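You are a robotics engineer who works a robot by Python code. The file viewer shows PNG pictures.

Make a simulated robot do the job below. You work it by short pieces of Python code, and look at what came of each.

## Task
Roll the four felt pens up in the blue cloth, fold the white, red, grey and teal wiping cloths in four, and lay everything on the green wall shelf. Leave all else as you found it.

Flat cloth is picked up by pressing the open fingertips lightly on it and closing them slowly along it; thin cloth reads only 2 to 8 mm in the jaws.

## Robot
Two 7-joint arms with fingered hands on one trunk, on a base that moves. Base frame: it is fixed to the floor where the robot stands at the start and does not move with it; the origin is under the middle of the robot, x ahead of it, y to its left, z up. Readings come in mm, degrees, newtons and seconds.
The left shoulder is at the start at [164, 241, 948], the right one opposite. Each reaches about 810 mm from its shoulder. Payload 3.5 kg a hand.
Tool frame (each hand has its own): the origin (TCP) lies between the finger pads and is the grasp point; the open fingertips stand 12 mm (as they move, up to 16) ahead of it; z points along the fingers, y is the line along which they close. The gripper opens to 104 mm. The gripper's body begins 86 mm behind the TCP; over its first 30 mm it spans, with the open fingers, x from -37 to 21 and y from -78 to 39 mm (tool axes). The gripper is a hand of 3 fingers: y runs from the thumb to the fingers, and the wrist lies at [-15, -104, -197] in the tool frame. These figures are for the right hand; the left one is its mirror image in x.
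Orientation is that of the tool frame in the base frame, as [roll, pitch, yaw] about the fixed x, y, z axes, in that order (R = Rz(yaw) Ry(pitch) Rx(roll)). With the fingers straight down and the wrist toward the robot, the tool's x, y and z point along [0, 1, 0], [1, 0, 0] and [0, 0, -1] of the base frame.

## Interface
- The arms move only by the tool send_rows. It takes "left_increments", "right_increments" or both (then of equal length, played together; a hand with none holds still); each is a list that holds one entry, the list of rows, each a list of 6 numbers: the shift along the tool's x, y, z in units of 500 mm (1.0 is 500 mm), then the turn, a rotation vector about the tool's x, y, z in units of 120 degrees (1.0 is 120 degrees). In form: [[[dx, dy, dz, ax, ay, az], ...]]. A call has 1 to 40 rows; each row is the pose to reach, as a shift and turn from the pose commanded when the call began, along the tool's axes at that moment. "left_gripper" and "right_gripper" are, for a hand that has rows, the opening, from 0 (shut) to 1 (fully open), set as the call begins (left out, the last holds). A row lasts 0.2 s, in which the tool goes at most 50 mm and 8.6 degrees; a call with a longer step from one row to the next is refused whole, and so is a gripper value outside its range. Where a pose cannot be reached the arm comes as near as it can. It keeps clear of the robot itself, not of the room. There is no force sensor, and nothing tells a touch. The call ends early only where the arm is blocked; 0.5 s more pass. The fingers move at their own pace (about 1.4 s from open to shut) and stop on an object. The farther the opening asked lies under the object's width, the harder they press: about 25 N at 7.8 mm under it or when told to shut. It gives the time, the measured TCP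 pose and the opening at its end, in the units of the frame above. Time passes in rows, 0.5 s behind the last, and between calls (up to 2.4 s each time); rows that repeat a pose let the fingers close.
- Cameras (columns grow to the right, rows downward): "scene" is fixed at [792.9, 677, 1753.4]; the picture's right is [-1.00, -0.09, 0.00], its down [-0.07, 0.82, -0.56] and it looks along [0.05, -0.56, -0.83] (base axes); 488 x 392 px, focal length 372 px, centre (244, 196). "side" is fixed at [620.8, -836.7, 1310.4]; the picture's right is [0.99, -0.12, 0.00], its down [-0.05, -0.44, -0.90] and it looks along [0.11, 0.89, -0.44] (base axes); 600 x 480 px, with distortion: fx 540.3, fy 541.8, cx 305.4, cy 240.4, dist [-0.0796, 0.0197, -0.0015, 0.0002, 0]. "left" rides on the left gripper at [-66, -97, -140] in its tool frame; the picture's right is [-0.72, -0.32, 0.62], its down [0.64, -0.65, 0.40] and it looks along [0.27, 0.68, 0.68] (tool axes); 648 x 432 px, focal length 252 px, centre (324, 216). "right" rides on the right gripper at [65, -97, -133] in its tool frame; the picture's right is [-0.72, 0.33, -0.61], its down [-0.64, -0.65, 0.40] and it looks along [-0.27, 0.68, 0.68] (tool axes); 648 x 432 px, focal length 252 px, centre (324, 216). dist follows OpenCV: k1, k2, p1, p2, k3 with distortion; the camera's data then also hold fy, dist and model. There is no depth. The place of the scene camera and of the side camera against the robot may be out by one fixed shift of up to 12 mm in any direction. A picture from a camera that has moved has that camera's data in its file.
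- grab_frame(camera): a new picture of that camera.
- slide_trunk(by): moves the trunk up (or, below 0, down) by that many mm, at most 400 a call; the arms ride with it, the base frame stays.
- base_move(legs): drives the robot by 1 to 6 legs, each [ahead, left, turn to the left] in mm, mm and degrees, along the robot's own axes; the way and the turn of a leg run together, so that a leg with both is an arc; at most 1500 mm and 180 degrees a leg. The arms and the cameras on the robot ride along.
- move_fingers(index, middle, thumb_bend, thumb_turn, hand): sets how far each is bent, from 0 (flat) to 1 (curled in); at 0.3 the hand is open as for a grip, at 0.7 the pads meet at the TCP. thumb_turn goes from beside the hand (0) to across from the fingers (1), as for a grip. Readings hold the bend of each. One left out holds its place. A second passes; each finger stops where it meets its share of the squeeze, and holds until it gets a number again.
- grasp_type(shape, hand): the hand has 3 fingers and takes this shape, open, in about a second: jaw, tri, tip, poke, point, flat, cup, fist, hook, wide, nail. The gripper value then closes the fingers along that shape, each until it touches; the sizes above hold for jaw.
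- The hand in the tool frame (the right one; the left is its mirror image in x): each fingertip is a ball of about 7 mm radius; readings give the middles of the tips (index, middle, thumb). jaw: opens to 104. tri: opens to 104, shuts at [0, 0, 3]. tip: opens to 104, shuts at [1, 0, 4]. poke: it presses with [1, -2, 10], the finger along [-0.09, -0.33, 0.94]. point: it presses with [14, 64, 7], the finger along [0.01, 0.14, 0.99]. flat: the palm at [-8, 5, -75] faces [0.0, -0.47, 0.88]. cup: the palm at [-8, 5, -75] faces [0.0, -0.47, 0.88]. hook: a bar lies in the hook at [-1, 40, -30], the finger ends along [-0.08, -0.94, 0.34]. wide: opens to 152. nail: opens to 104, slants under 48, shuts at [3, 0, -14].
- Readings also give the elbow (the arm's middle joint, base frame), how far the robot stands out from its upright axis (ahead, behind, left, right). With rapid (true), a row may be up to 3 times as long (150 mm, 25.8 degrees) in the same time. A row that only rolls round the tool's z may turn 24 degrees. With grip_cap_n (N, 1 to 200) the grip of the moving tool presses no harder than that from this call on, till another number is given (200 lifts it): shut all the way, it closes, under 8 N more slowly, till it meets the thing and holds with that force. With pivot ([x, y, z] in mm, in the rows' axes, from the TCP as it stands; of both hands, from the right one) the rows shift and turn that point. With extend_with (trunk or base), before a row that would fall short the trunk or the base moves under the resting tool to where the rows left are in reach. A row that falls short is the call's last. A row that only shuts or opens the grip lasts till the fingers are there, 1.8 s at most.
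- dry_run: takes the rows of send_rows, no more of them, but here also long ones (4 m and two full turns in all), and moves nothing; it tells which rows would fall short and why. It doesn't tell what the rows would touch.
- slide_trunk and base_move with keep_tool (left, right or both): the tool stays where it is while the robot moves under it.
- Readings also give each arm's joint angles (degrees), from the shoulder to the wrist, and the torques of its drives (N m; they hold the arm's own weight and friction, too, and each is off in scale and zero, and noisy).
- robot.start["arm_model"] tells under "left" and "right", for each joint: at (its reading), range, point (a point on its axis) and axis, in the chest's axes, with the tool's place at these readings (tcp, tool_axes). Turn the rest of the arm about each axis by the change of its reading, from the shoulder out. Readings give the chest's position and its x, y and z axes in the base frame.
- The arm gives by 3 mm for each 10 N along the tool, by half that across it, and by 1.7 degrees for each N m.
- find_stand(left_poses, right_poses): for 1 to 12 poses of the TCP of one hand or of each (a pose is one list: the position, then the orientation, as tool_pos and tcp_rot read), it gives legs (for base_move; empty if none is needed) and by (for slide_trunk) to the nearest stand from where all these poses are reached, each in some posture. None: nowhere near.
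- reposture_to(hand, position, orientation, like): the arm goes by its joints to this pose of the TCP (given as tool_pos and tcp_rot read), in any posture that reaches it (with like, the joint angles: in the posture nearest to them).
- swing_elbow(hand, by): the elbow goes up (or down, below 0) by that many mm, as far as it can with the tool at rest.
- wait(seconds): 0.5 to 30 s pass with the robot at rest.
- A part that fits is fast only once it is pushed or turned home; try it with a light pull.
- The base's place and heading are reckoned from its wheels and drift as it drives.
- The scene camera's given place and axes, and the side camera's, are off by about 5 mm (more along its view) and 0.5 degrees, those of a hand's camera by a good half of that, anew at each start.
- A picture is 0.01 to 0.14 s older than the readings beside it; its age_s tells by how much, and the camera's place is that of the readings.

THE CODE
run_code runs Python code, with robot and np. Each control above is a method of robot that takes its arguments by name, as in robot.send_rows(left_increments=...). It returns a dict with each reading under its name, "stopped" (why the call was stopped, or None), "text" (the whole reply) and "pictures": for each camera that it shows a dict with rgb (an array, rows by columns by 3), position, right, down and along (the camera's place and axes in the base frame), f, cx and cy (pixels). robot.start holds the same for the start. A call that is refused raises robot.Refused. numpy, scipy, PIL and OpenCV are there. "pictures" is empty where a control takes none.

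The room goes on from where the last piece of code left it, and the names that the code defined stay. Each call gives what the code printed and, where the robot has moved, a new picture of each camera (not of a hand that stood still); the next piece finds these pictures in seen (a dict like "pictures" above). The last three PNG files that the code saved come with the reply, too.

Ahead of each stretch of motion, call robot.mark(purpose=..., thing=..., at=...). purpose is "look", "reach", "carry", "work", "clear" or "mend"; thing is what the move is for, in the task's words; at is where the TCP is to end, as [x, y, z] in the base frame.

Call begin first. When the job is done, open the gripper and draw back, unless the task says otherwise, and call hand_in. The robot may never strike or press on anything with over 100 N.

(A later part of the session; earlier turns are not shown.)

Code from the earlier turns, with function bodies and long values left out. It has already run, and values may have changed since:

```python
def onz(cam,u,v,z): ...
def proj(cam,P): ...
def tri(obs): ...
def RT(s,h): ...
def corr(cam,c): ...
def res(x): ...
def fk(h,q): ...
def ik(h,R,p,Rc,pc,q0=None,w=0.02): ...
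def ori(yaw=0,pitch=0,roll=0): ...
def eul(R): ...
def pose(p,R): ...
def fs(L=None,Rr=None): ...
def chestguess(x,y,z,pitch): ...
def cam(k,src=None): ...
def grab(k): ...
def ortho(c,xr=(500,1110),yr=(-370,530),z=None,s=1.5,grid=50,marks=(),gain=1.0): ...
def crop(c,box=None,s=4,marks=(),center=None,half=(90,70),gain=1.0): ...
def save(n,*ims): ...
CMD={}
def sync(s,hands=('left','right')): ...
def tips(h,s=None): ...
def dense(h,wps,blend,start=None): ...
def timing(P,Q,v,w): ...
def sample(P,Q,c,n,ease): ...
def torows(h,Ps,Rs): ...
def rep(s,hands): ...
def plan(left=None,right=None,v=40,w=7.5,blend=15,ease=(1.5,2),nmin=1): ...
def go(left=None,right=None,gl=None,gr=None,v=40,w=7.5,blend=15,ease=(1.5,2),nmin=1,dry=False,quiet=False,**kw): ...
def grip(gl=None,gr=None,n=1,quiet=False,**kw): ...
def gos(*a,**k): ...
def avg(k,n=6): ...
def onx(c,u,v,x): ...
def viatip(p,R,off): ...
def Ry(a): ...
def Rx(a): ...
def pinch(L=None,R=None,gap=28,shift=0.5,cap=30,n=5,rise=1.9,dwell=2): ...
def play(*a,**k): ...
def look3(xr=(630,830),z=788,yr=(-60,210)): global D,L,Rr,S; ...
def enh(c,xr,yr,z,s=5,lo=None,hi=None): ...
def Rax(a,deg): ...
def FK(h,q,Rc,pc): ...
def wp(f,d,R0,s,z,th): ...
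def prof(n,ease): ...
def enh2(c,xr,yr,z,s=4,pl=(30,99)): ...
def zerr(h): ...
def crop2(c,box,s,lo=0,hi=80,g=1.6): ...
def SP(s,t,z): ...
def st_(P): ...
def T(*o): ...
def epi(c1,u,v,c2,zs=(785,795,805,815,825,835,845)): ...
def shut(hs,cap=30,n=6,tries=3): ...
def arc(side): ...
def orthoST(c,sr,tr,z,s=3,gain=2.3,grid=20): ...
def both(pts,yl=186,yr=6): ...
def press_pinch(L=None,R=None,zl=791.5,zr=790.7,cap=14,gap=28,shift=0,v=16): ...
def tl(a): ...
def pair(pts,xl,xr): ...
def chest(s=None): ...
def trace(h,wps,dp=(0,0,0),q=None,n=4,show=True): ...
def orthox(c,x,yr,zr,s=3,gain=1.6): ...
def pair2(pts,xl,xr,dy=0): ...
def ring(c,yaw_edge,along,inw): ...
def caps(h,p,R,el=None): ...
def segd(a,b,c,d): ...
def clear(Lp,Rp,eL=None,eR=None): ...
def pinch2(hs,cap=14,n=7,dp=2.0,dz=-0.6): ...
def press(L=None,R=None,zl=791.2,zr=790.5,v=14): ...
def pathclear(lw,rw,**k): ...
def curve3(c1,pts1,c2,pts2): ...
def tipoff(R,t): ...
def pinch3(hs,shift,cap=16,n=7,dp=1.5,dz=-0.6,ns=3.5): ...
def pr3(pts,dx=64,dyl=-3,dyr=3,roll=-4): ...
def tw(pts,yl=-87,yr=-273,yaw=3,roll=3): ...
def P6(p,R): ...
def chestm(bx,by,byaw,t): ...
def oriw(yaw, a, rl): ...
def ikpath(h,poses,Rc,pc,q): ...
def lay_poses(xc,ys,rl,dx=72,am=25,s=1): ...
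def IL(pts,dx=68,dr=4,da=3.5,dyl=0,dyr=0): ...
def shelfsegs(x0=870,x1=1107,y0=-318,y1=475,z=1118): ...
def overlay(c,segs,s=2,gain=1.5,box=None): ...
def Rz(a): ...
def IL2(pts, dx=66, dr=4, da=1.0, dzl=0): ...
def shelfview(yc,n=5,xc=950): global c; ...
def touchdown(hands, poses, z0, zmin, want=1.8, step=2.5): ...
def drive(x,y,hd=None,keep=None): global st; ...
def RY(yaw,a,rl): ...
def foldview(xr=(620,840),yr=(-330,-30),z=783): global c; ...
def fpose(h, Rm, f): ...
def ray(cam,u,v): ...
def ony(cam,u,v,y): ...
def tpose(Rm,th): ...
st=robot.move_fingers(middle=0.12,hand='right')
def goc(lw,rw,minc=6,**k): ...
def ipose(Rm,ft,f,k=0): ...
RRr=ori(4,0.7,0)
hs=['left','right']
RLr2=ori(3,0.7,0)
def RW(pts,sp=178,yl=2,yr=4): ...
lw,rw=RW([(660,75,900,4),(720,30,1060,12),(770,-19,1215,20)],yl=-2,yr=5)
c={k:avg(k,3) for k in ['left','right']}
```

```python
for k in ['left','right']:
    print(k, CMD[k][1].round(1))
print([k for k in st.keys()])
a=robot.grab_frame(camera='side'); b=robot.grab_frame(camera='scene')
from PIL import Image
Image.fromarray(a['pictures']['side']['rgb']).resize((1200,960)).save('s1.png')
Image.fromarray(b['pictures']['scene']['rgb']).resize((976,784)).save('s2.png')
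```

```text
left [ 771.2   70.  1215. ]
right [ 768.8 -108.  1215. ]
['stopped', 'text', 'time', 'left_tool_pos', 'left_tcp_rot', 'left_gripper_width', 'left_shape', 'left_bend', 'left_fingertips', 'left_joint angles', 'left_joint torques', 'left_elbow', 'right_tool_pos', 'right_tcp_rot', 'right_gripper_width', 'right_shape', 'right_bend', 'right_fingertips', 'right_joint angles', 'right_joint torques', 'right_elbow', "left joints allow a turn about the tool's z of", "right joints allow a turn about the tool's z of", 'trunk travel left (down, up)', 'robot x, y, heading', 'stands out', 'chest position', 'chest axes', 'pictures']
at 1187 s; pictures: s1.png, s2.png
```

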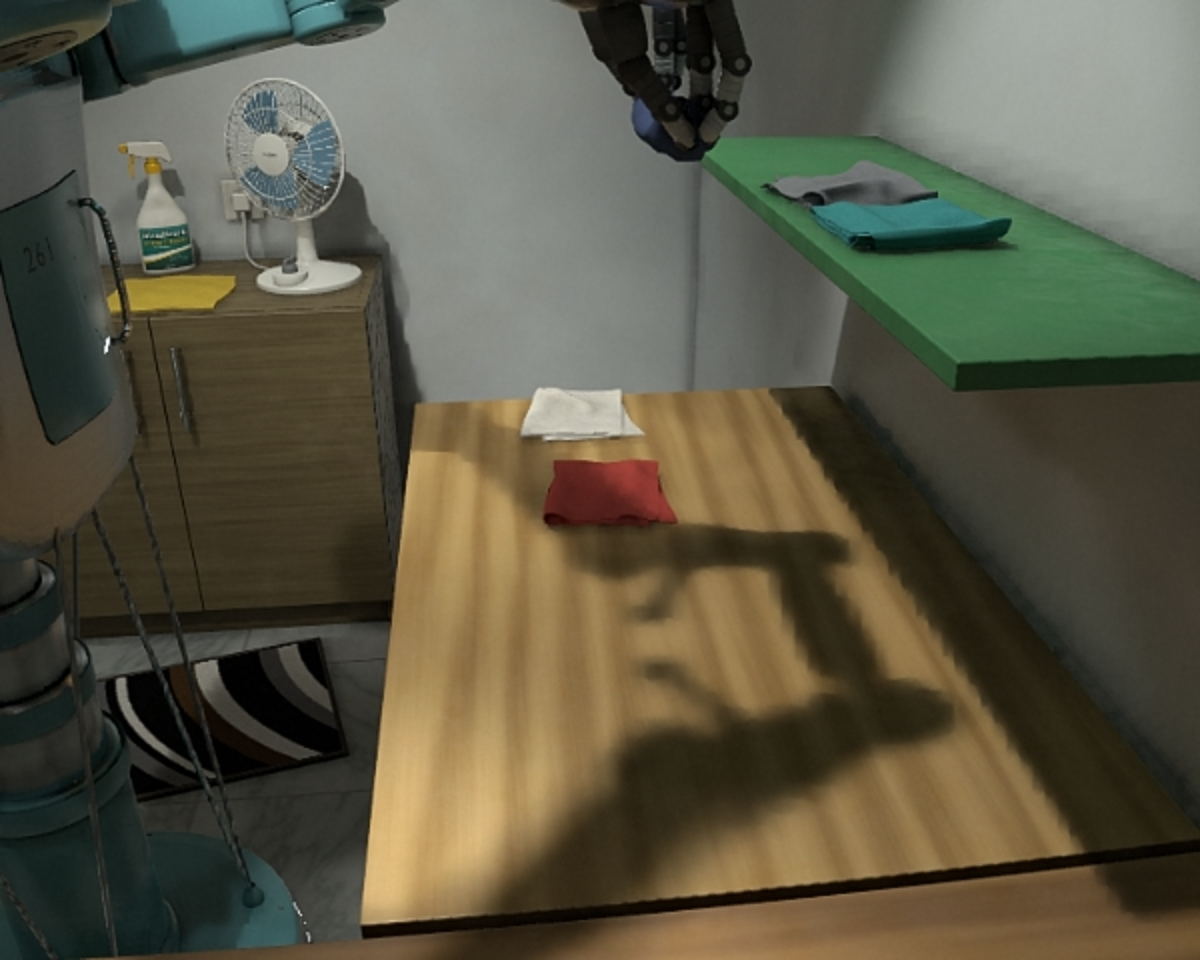

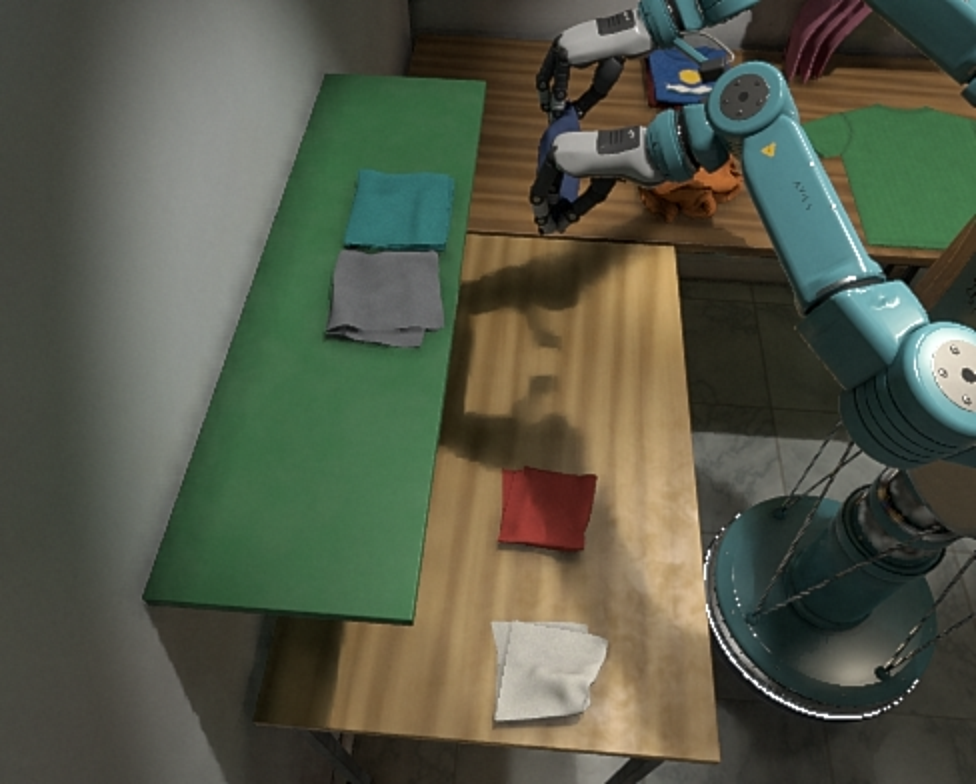

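```python
robot.mark(purpose='carry',thing='blue cloth roll with the felt pens',at=[940,-114,1215])
drive(300,-100,0)
c={k:avg(k,4) for k in ['scene','side','left','right']}
print(st['left_gripper_width'],st['right_gripper_width'],st['left_joint angles'],st['right_joint angles'])
save('a',crop(c['scene'],center=(940,-150,1180),half=(100,70),s=5,gain=1.4))
save('b',crop(c['side'],box=(330,0,600,220),s=4,gain=1.5))
save('c',crop(c['left'],s=1.4,gain=1.7),crop(c['right'],s=1.4,gain=1.9))
```

```text
base None [296.6, -101.4, -0.1] [940.2, -122.9, 1215.3] [937.2, -300.2, 1215.0]
0.0 0.0 [106.7, 5.8, -78.9, 73.6, 44.9, -80.0, 65.1] [119.8, 42.7, -98.2, 94.2, 63.0, -59.4, 56.9]
at 1197 s; pictures: scene, right, left, side, a.png, b.png, c.png
```

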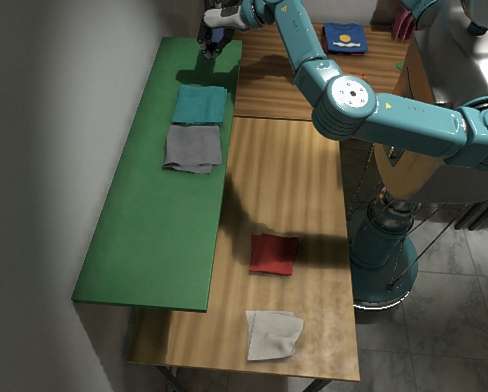

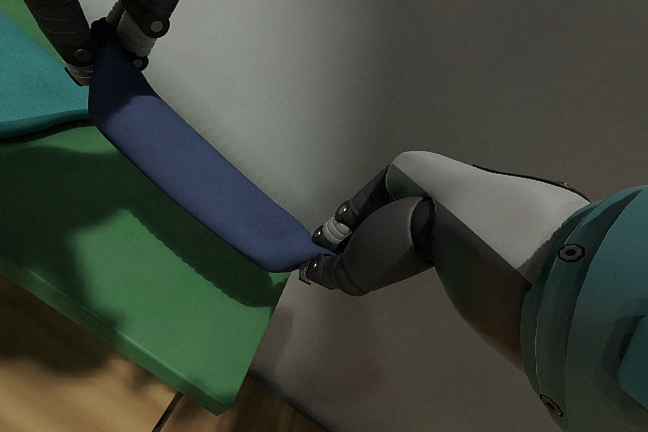

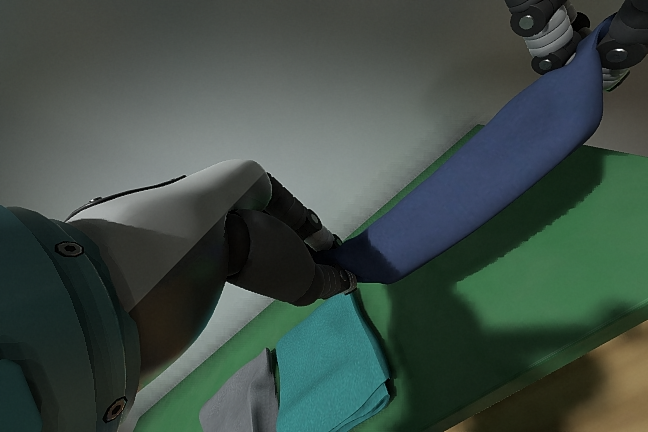

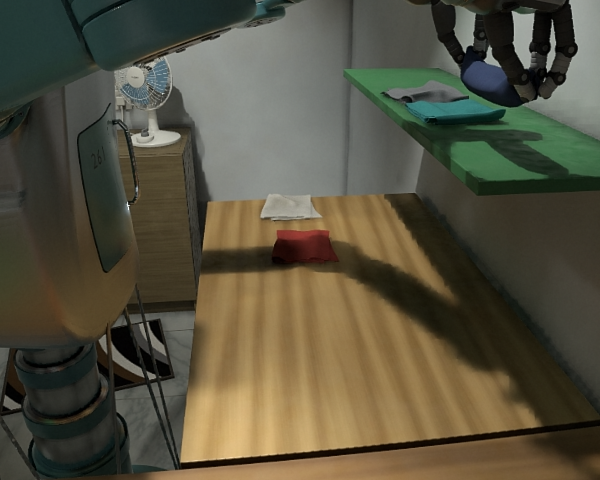

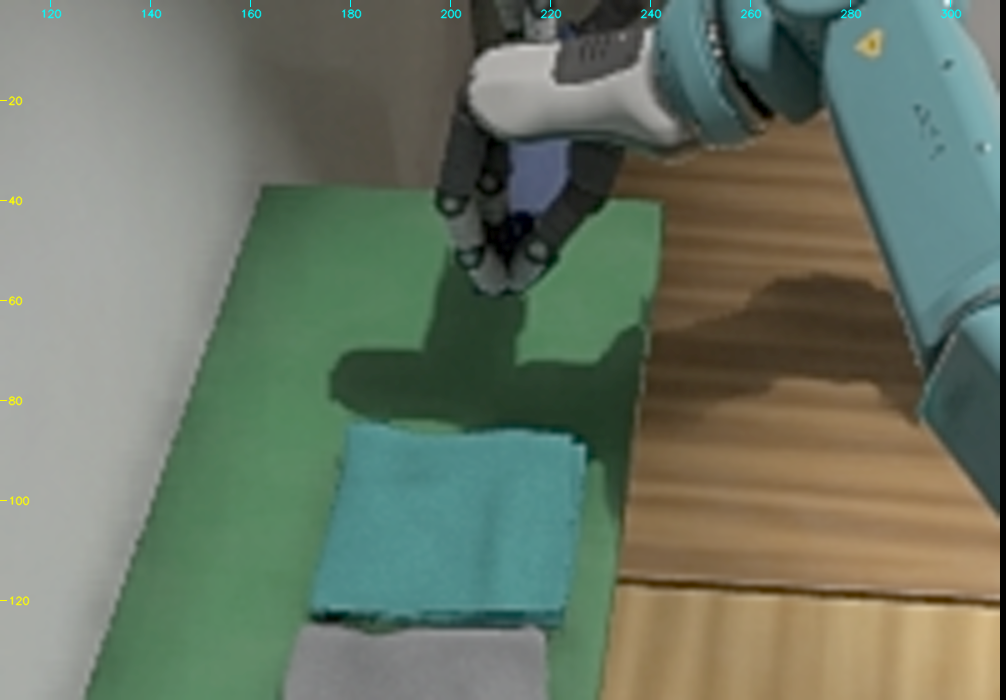

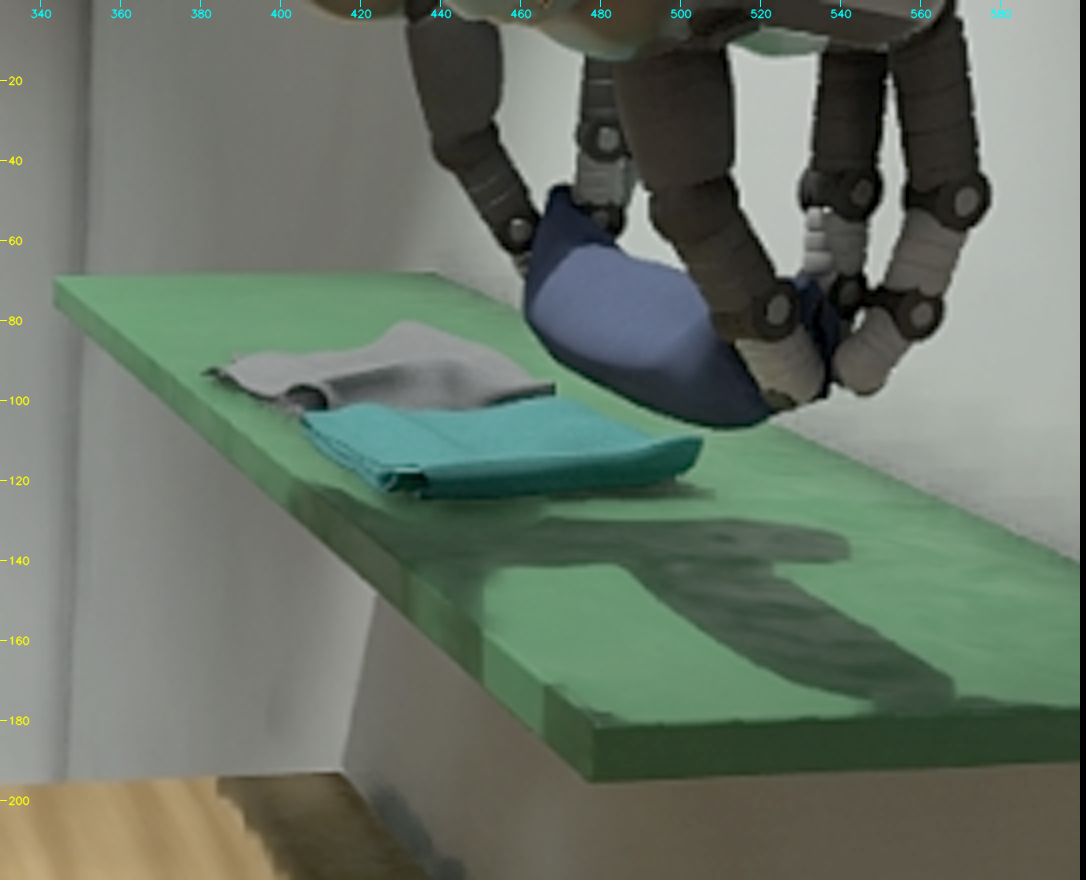

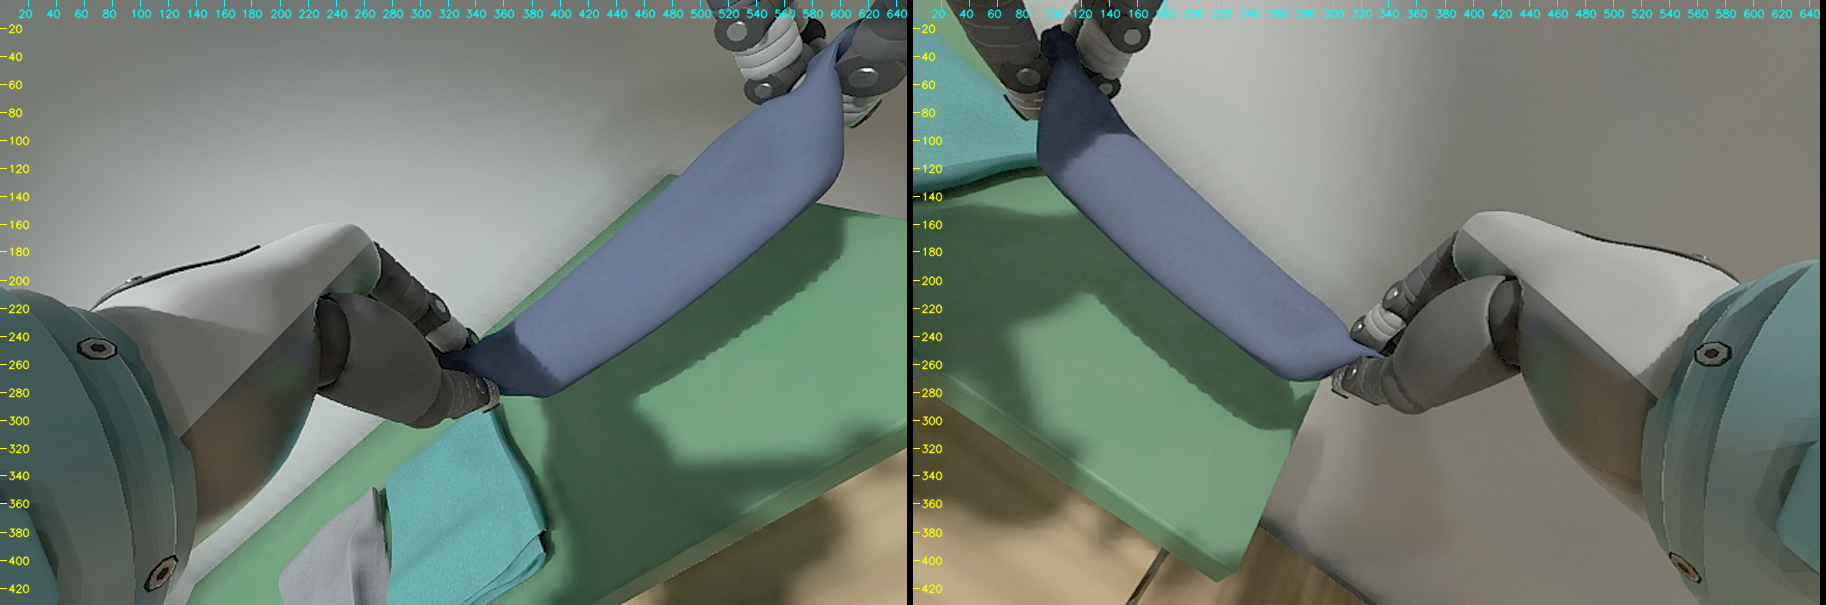

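```python
save('a',ortho(c['left'],(850,1110),(-350,0),z=1121,s=2.4,gain=1.6,grid=25),ortho(c['right'],(850,1110),(-350,0),z=1121,s=2.4,gain=1.8,grid=25))
print(st['left_tcp_rot'],st['right_tcp_rot'], tips('left').round(1), tips('right').round(1))
for a in (0,5,10):
    lw,rw=RW([(955,-205,1180,10+a/2),(962,-203,1150,a+2),(963,-203,1135,a)],sp=177,yl=-2,yr=5)
    print(a,pathclear(lw,rw,v=20),go(lw,rw,v=20,dry=True,quiet=True))
```

```text
[159.9, -0.2, 87.8] [160.1, -0.1, 94.7] [[ 943.4 -128.2 1212.3]
 [ 941.9 -113.1 1211.4]
 [ 930.8 -123.1 1207.4]] [[ 941.3 -294.1 1211.9]
 [ 942.1 -310.  1211.6]
 [ 928.4 -301.5 1207.4]]
0 (11, 'cam', 'cam', 4) True
5 (12, 'cam', 'cam', 5) True
10 (14, 'cam', 'cam', 3) True
at 1199 s; pictures: scene, side, a.png
```

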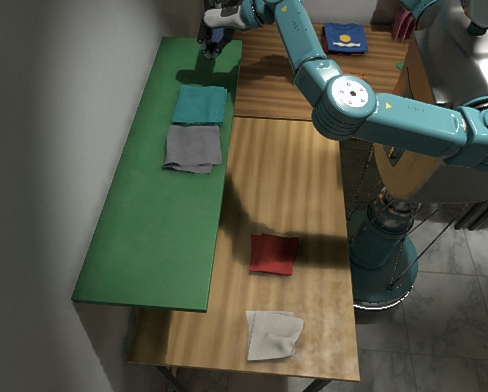

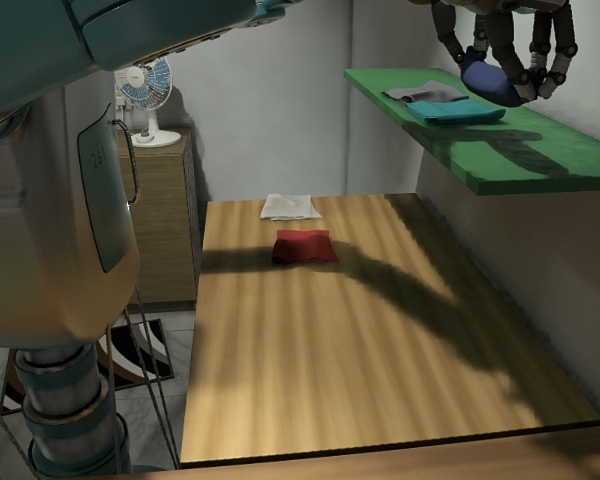

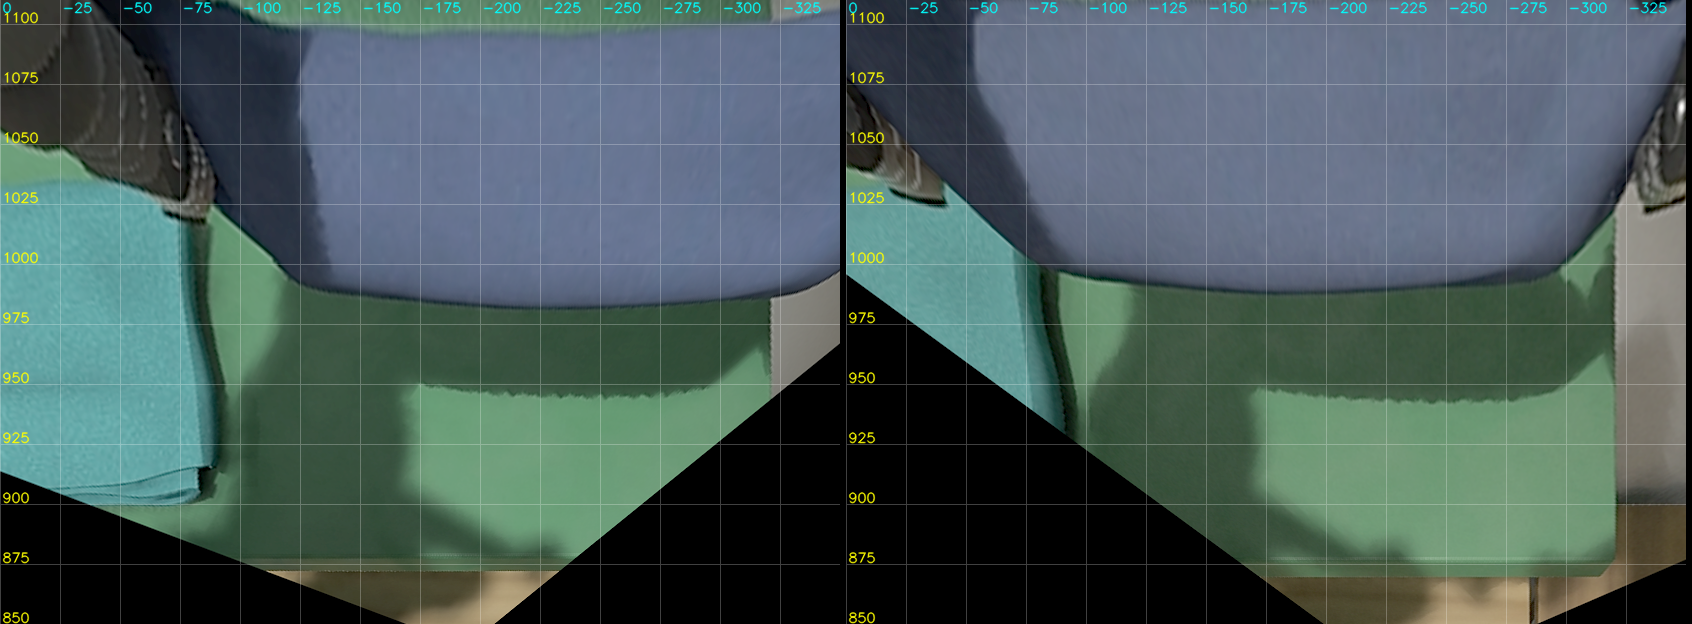

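```python
robot.mark(purpose='carry',thing='blue cloth roll with the felt pens',at=[971,-115,1136])
lw,rw=RW([(958,-206,1180,11),(969,-204,1150,3),(970,-204,1136,1)],sp=177,yl=-2,yr=5)
goc(lw,rw,minc=0,v=20,ease=(1.5,3))
print(zerr('left'),zerr('right'),tips('left').round(1),tips('right').round(1))
c={k:avg(k,4) for k in ['side','left','right']}
save('b',crop(c['side'],box=(400,40,600,220),s=5,gain=1.5))
save('c',crop(c['left'],s=1.4,gain=1.7),crop(c['right'],s=1.4,gain=1.9))
```

```text
clear (11, 'cam', 'cam', 4)
left p [ 970.8 -115.9 1136.8] err [-0.4 -0.4  0.8] rot err 0.4 w 0.0 q [105, -6, -83, 39, 64, -73, 45] tipz [1132.8 1132.6 1132.4]
right p [ 968.3 -292.5 1135.7] err [-0.5 -0.  -0.3] rot err 0.2 w 0.0 q [111, 29, -98, 67, 81, -63, 37] tipz [1131.3 1131.1 1131.4]
0.7999999999999545 -0.2999999999999545 [[ 972.9 -121.2 1132.8]
 [ 971.2 -106.1 1132.6]
 [ 959.4 -116.  1132.4]] [[ 971.  -286.5 1131.3]
 [ 972.  -302.4 1131.1]
 [ 957.6 -294.1 1131.4]]
at 1201 s; pictures: scene, right, left, side, b.png, c.png
```

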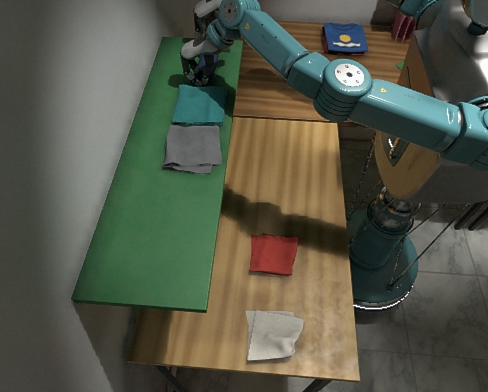

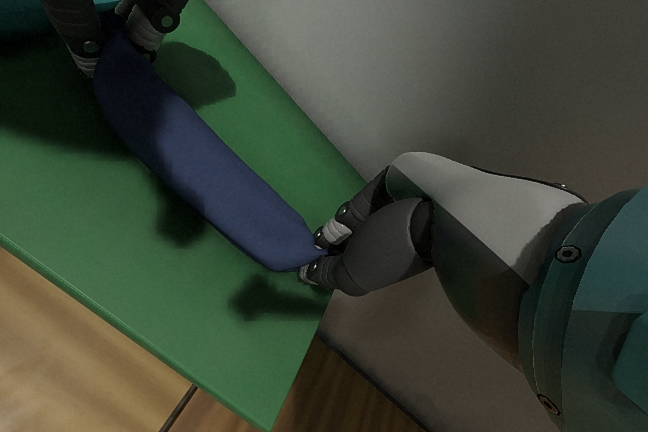

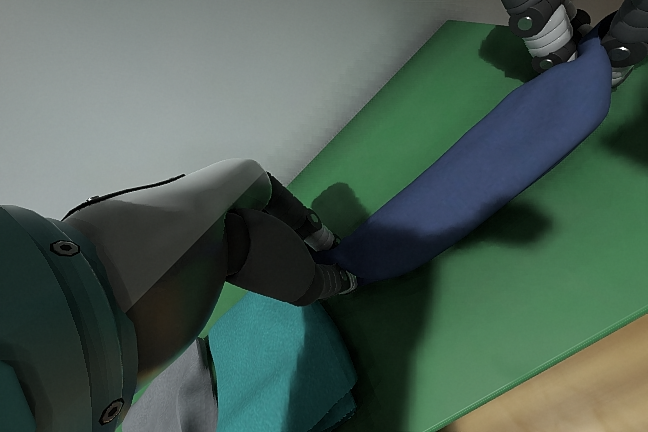

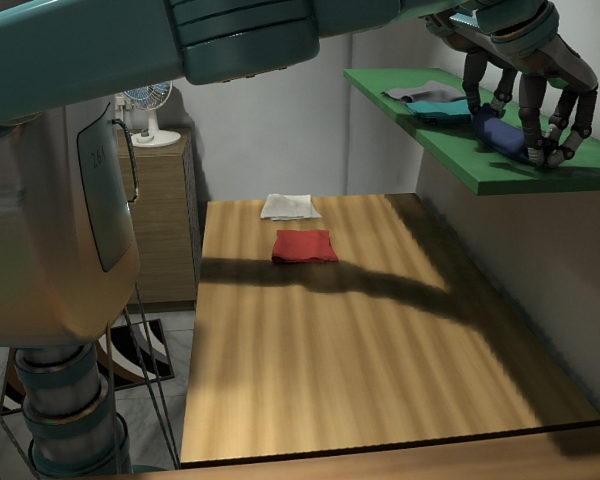

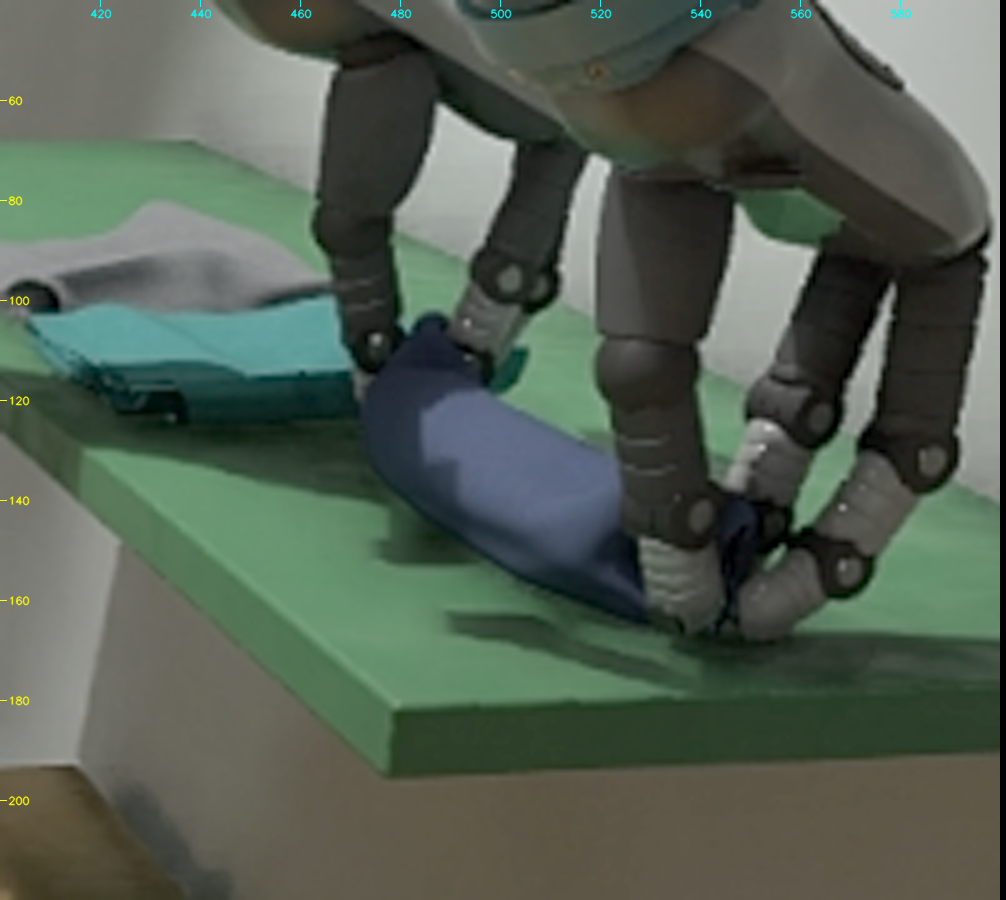

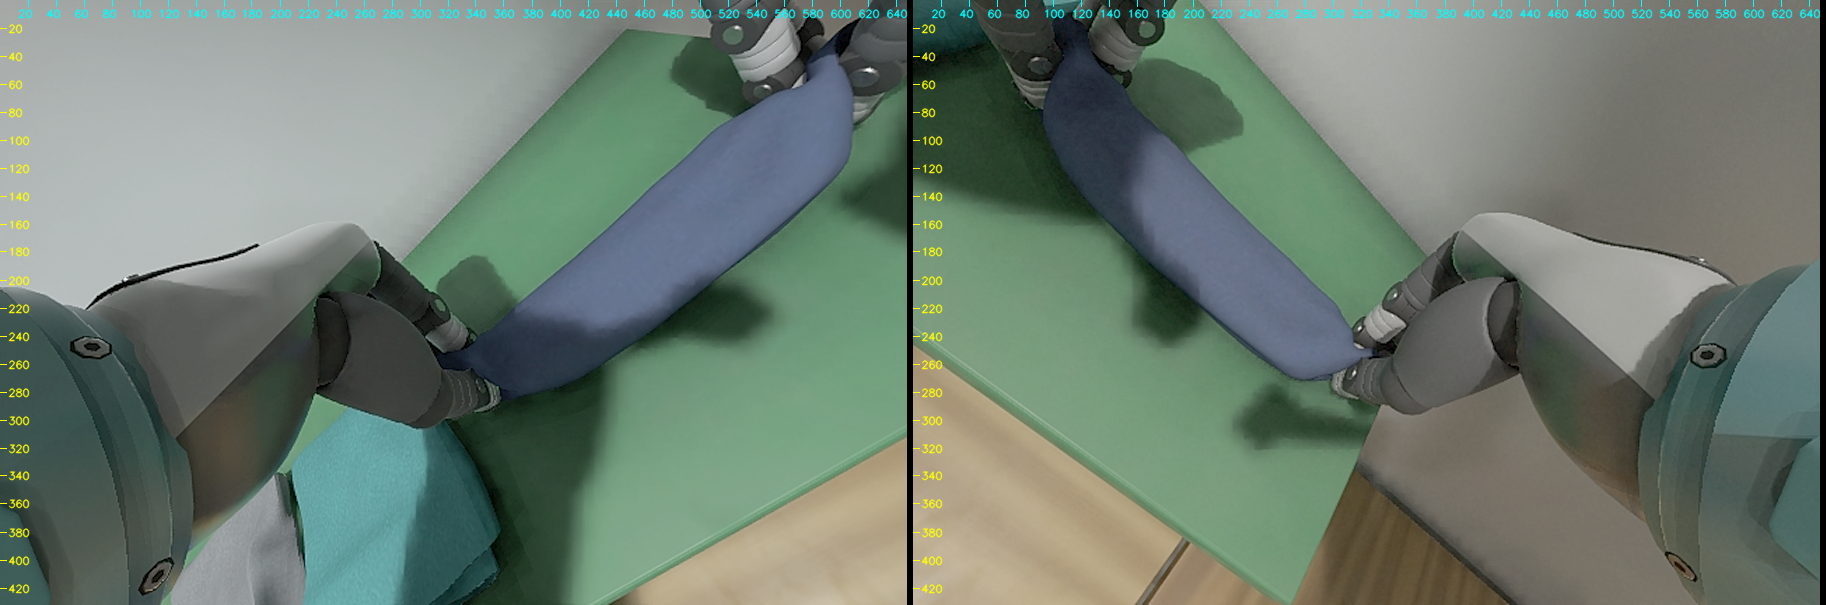

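```python
print(st['time'],CMD['left'][1].round(1),CMD['right'][1].round(1))
robot.mark(purpose='clear',thing='blue cloth roll with the felt pens',at=[960,-105,1200])
lw,rw=RW([(968.5,-204,1138,1)],sp=177,yl=-2,yr=5)
goc(lw,rw,minc=0,v=20,gl=46,gr=46,nmin=4)
c={k:avg(k,3) for k in ['side','left','right']}
save('b',crop(c['side'],box=(400,40,600,220),s=5,gain=1.5))
save('c',crop(c['left'],s=1.4,gain=1.7),crop(c['right'],s=1.4,gain=1.9))
```

```text
1201.3 [ 971.2 -115.5 1136. ] [ 968.8 -292.5 1136. ]
clear (11, 'cam', 'cam', 0)
left p [ 970.2 -115.3 1138.4] err [0.5 0.2 0.4] rot err 0.3 w 43.7 q [105, -6, -83, 39, 64, -73, 45] tipz [1135.5 1135.4 1134.2]
right p [ 967.2 -292.4 1138. ] err [-0.1  0.1  0. ] rot err 0.3 w 46.8 q [112, 29, -98, 68, 81, -64, 37] tipz [1134.8 1134.8 1135.3]
at 1203 s; pictures: scene, right, left, side, b.png, c.png
```

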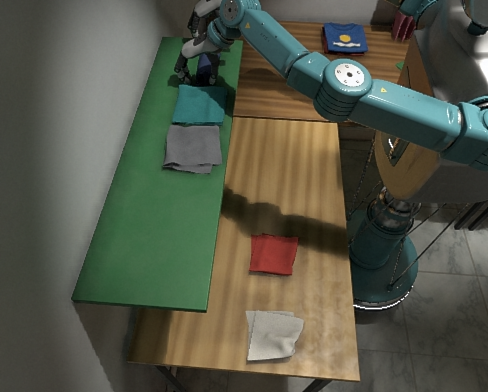

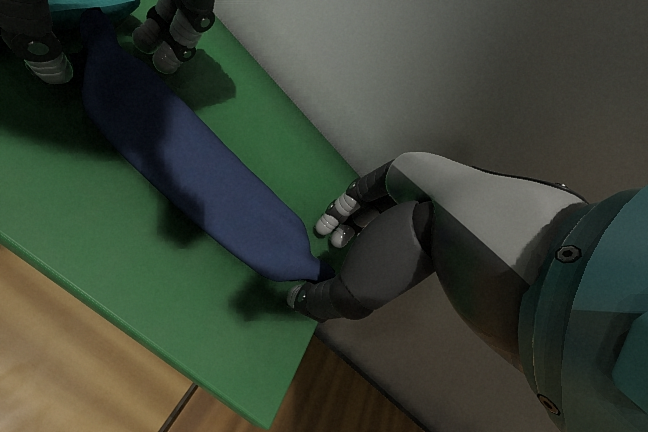

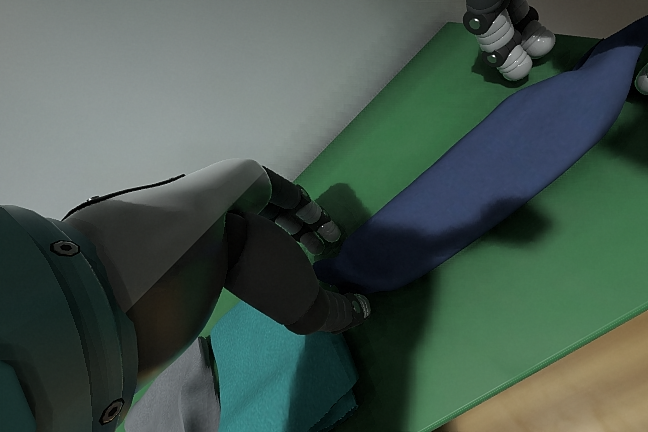

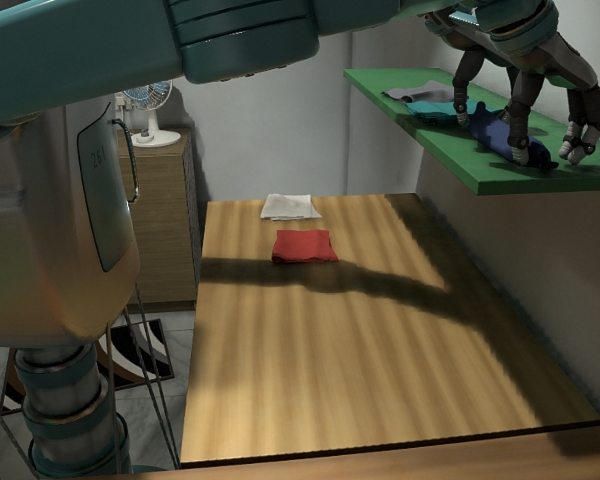

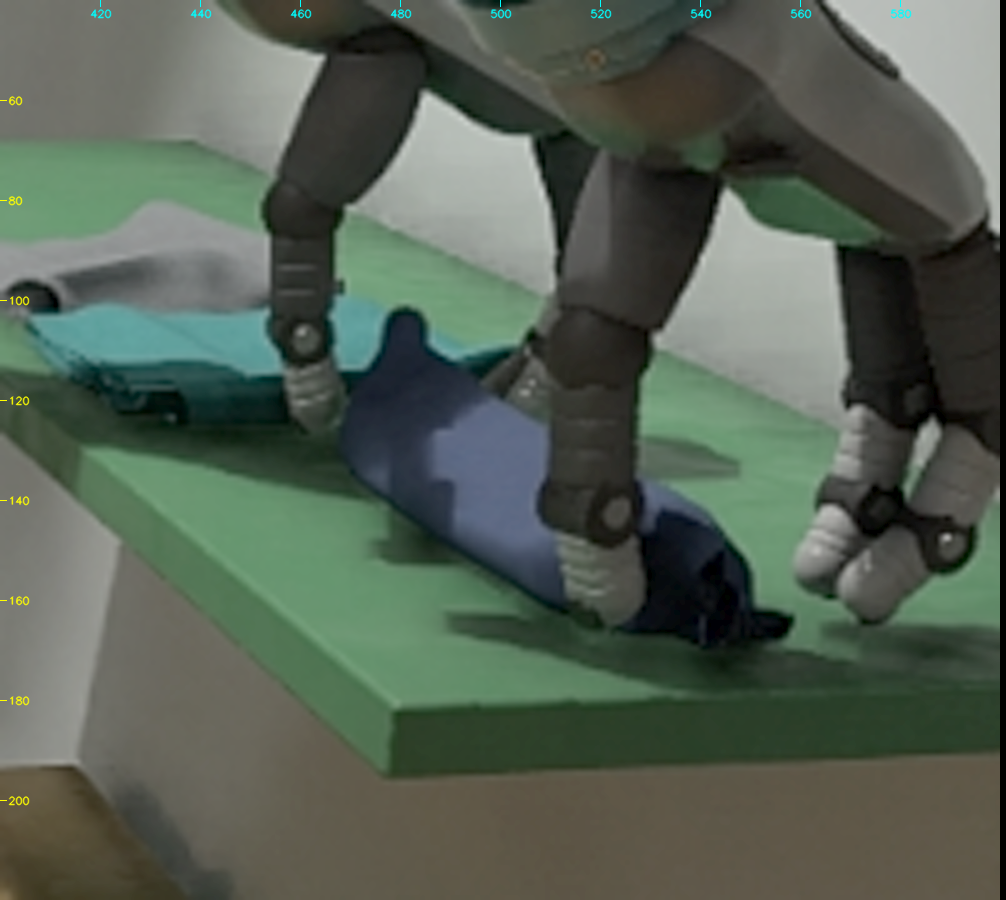

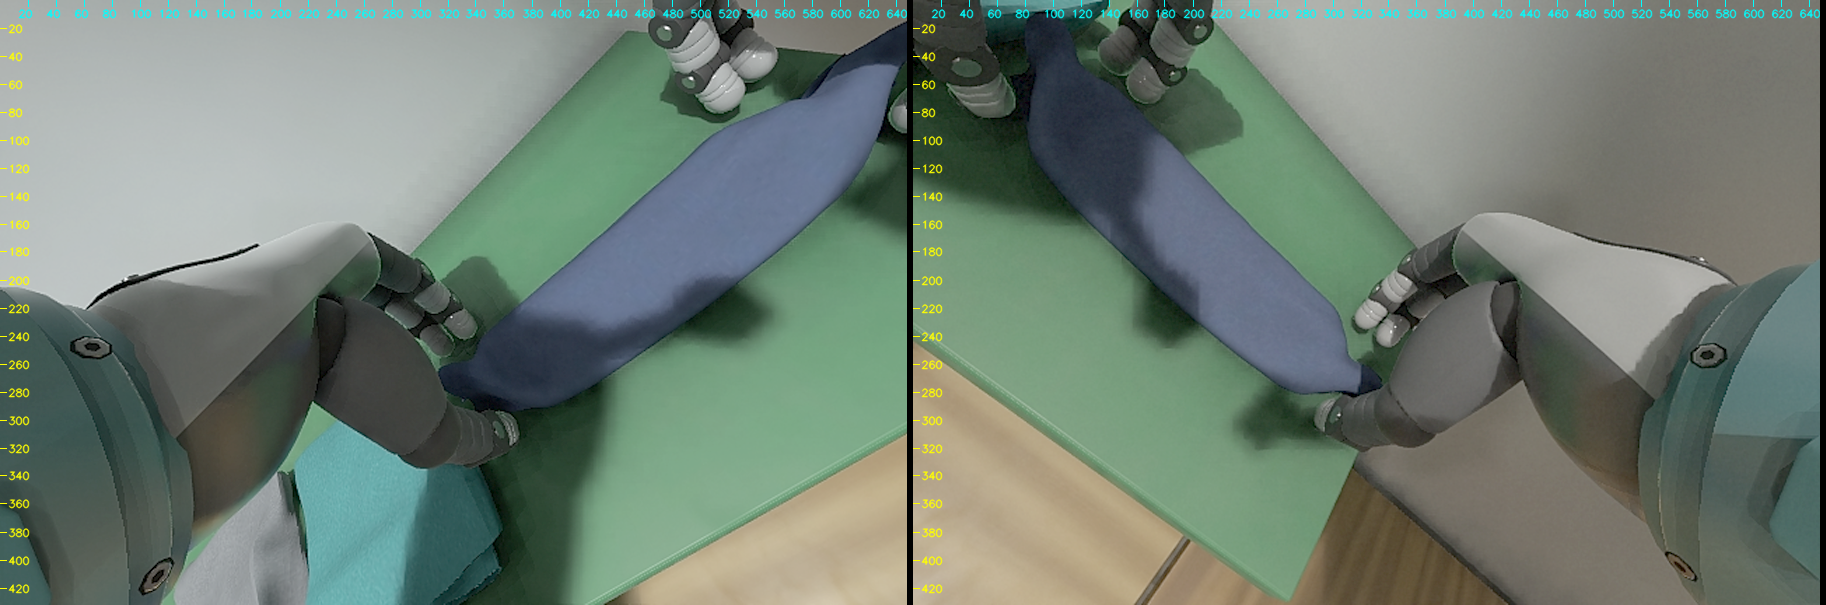

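```python
lw=[((969,-114,1170),ori(-2,3,0)),((940,-105,1215),ori(-2,15,0))]
rw=[((967,-294,1170),ori(5,3,0)),((938,-298,1215),ori(4,15,0))]
goc(lw,rw,minc=0,v=30)
c={k:avg(k,4) for k in ['scene','side','left','right']}
save('a',ortho(c['left'],(880,1080),(-350,-50),z=1135,s=3,gain=1.7,grid=25),ortho(c['right'],(880,1080),(-350,-50),z=1135,s=3,gain=1.9,grid=25))
save('b',crop(c['side'],box=(440,80,600,200),s=7,gain=1.8))
save('c',ortho(c['scene'],(500,900),(60,540),z=786,s=2.5,gain=1.3,grid=50))
```

```text
clear (12, 'cam', 'cam', 0)
left p [ 939.8 -104.9 1215.1] err [-0.2  0.1  0.1] rot err 0.2 w 43.7 q [112, 8, -85, 71, 56, -77, 64] tipz [1219.4 1219.2 1203.7]
right p [ 938.  -298.2 1215.7] err [ 0.  -0.2  0.7] rot err 0.2 w 46.8 q [120, 40, -98, 89, 69, -62, 52] tipz [1220.  1220.  1205.8]
at 1205 s; pictures: scene, right, left, side, a.png, b.png, c.png
```

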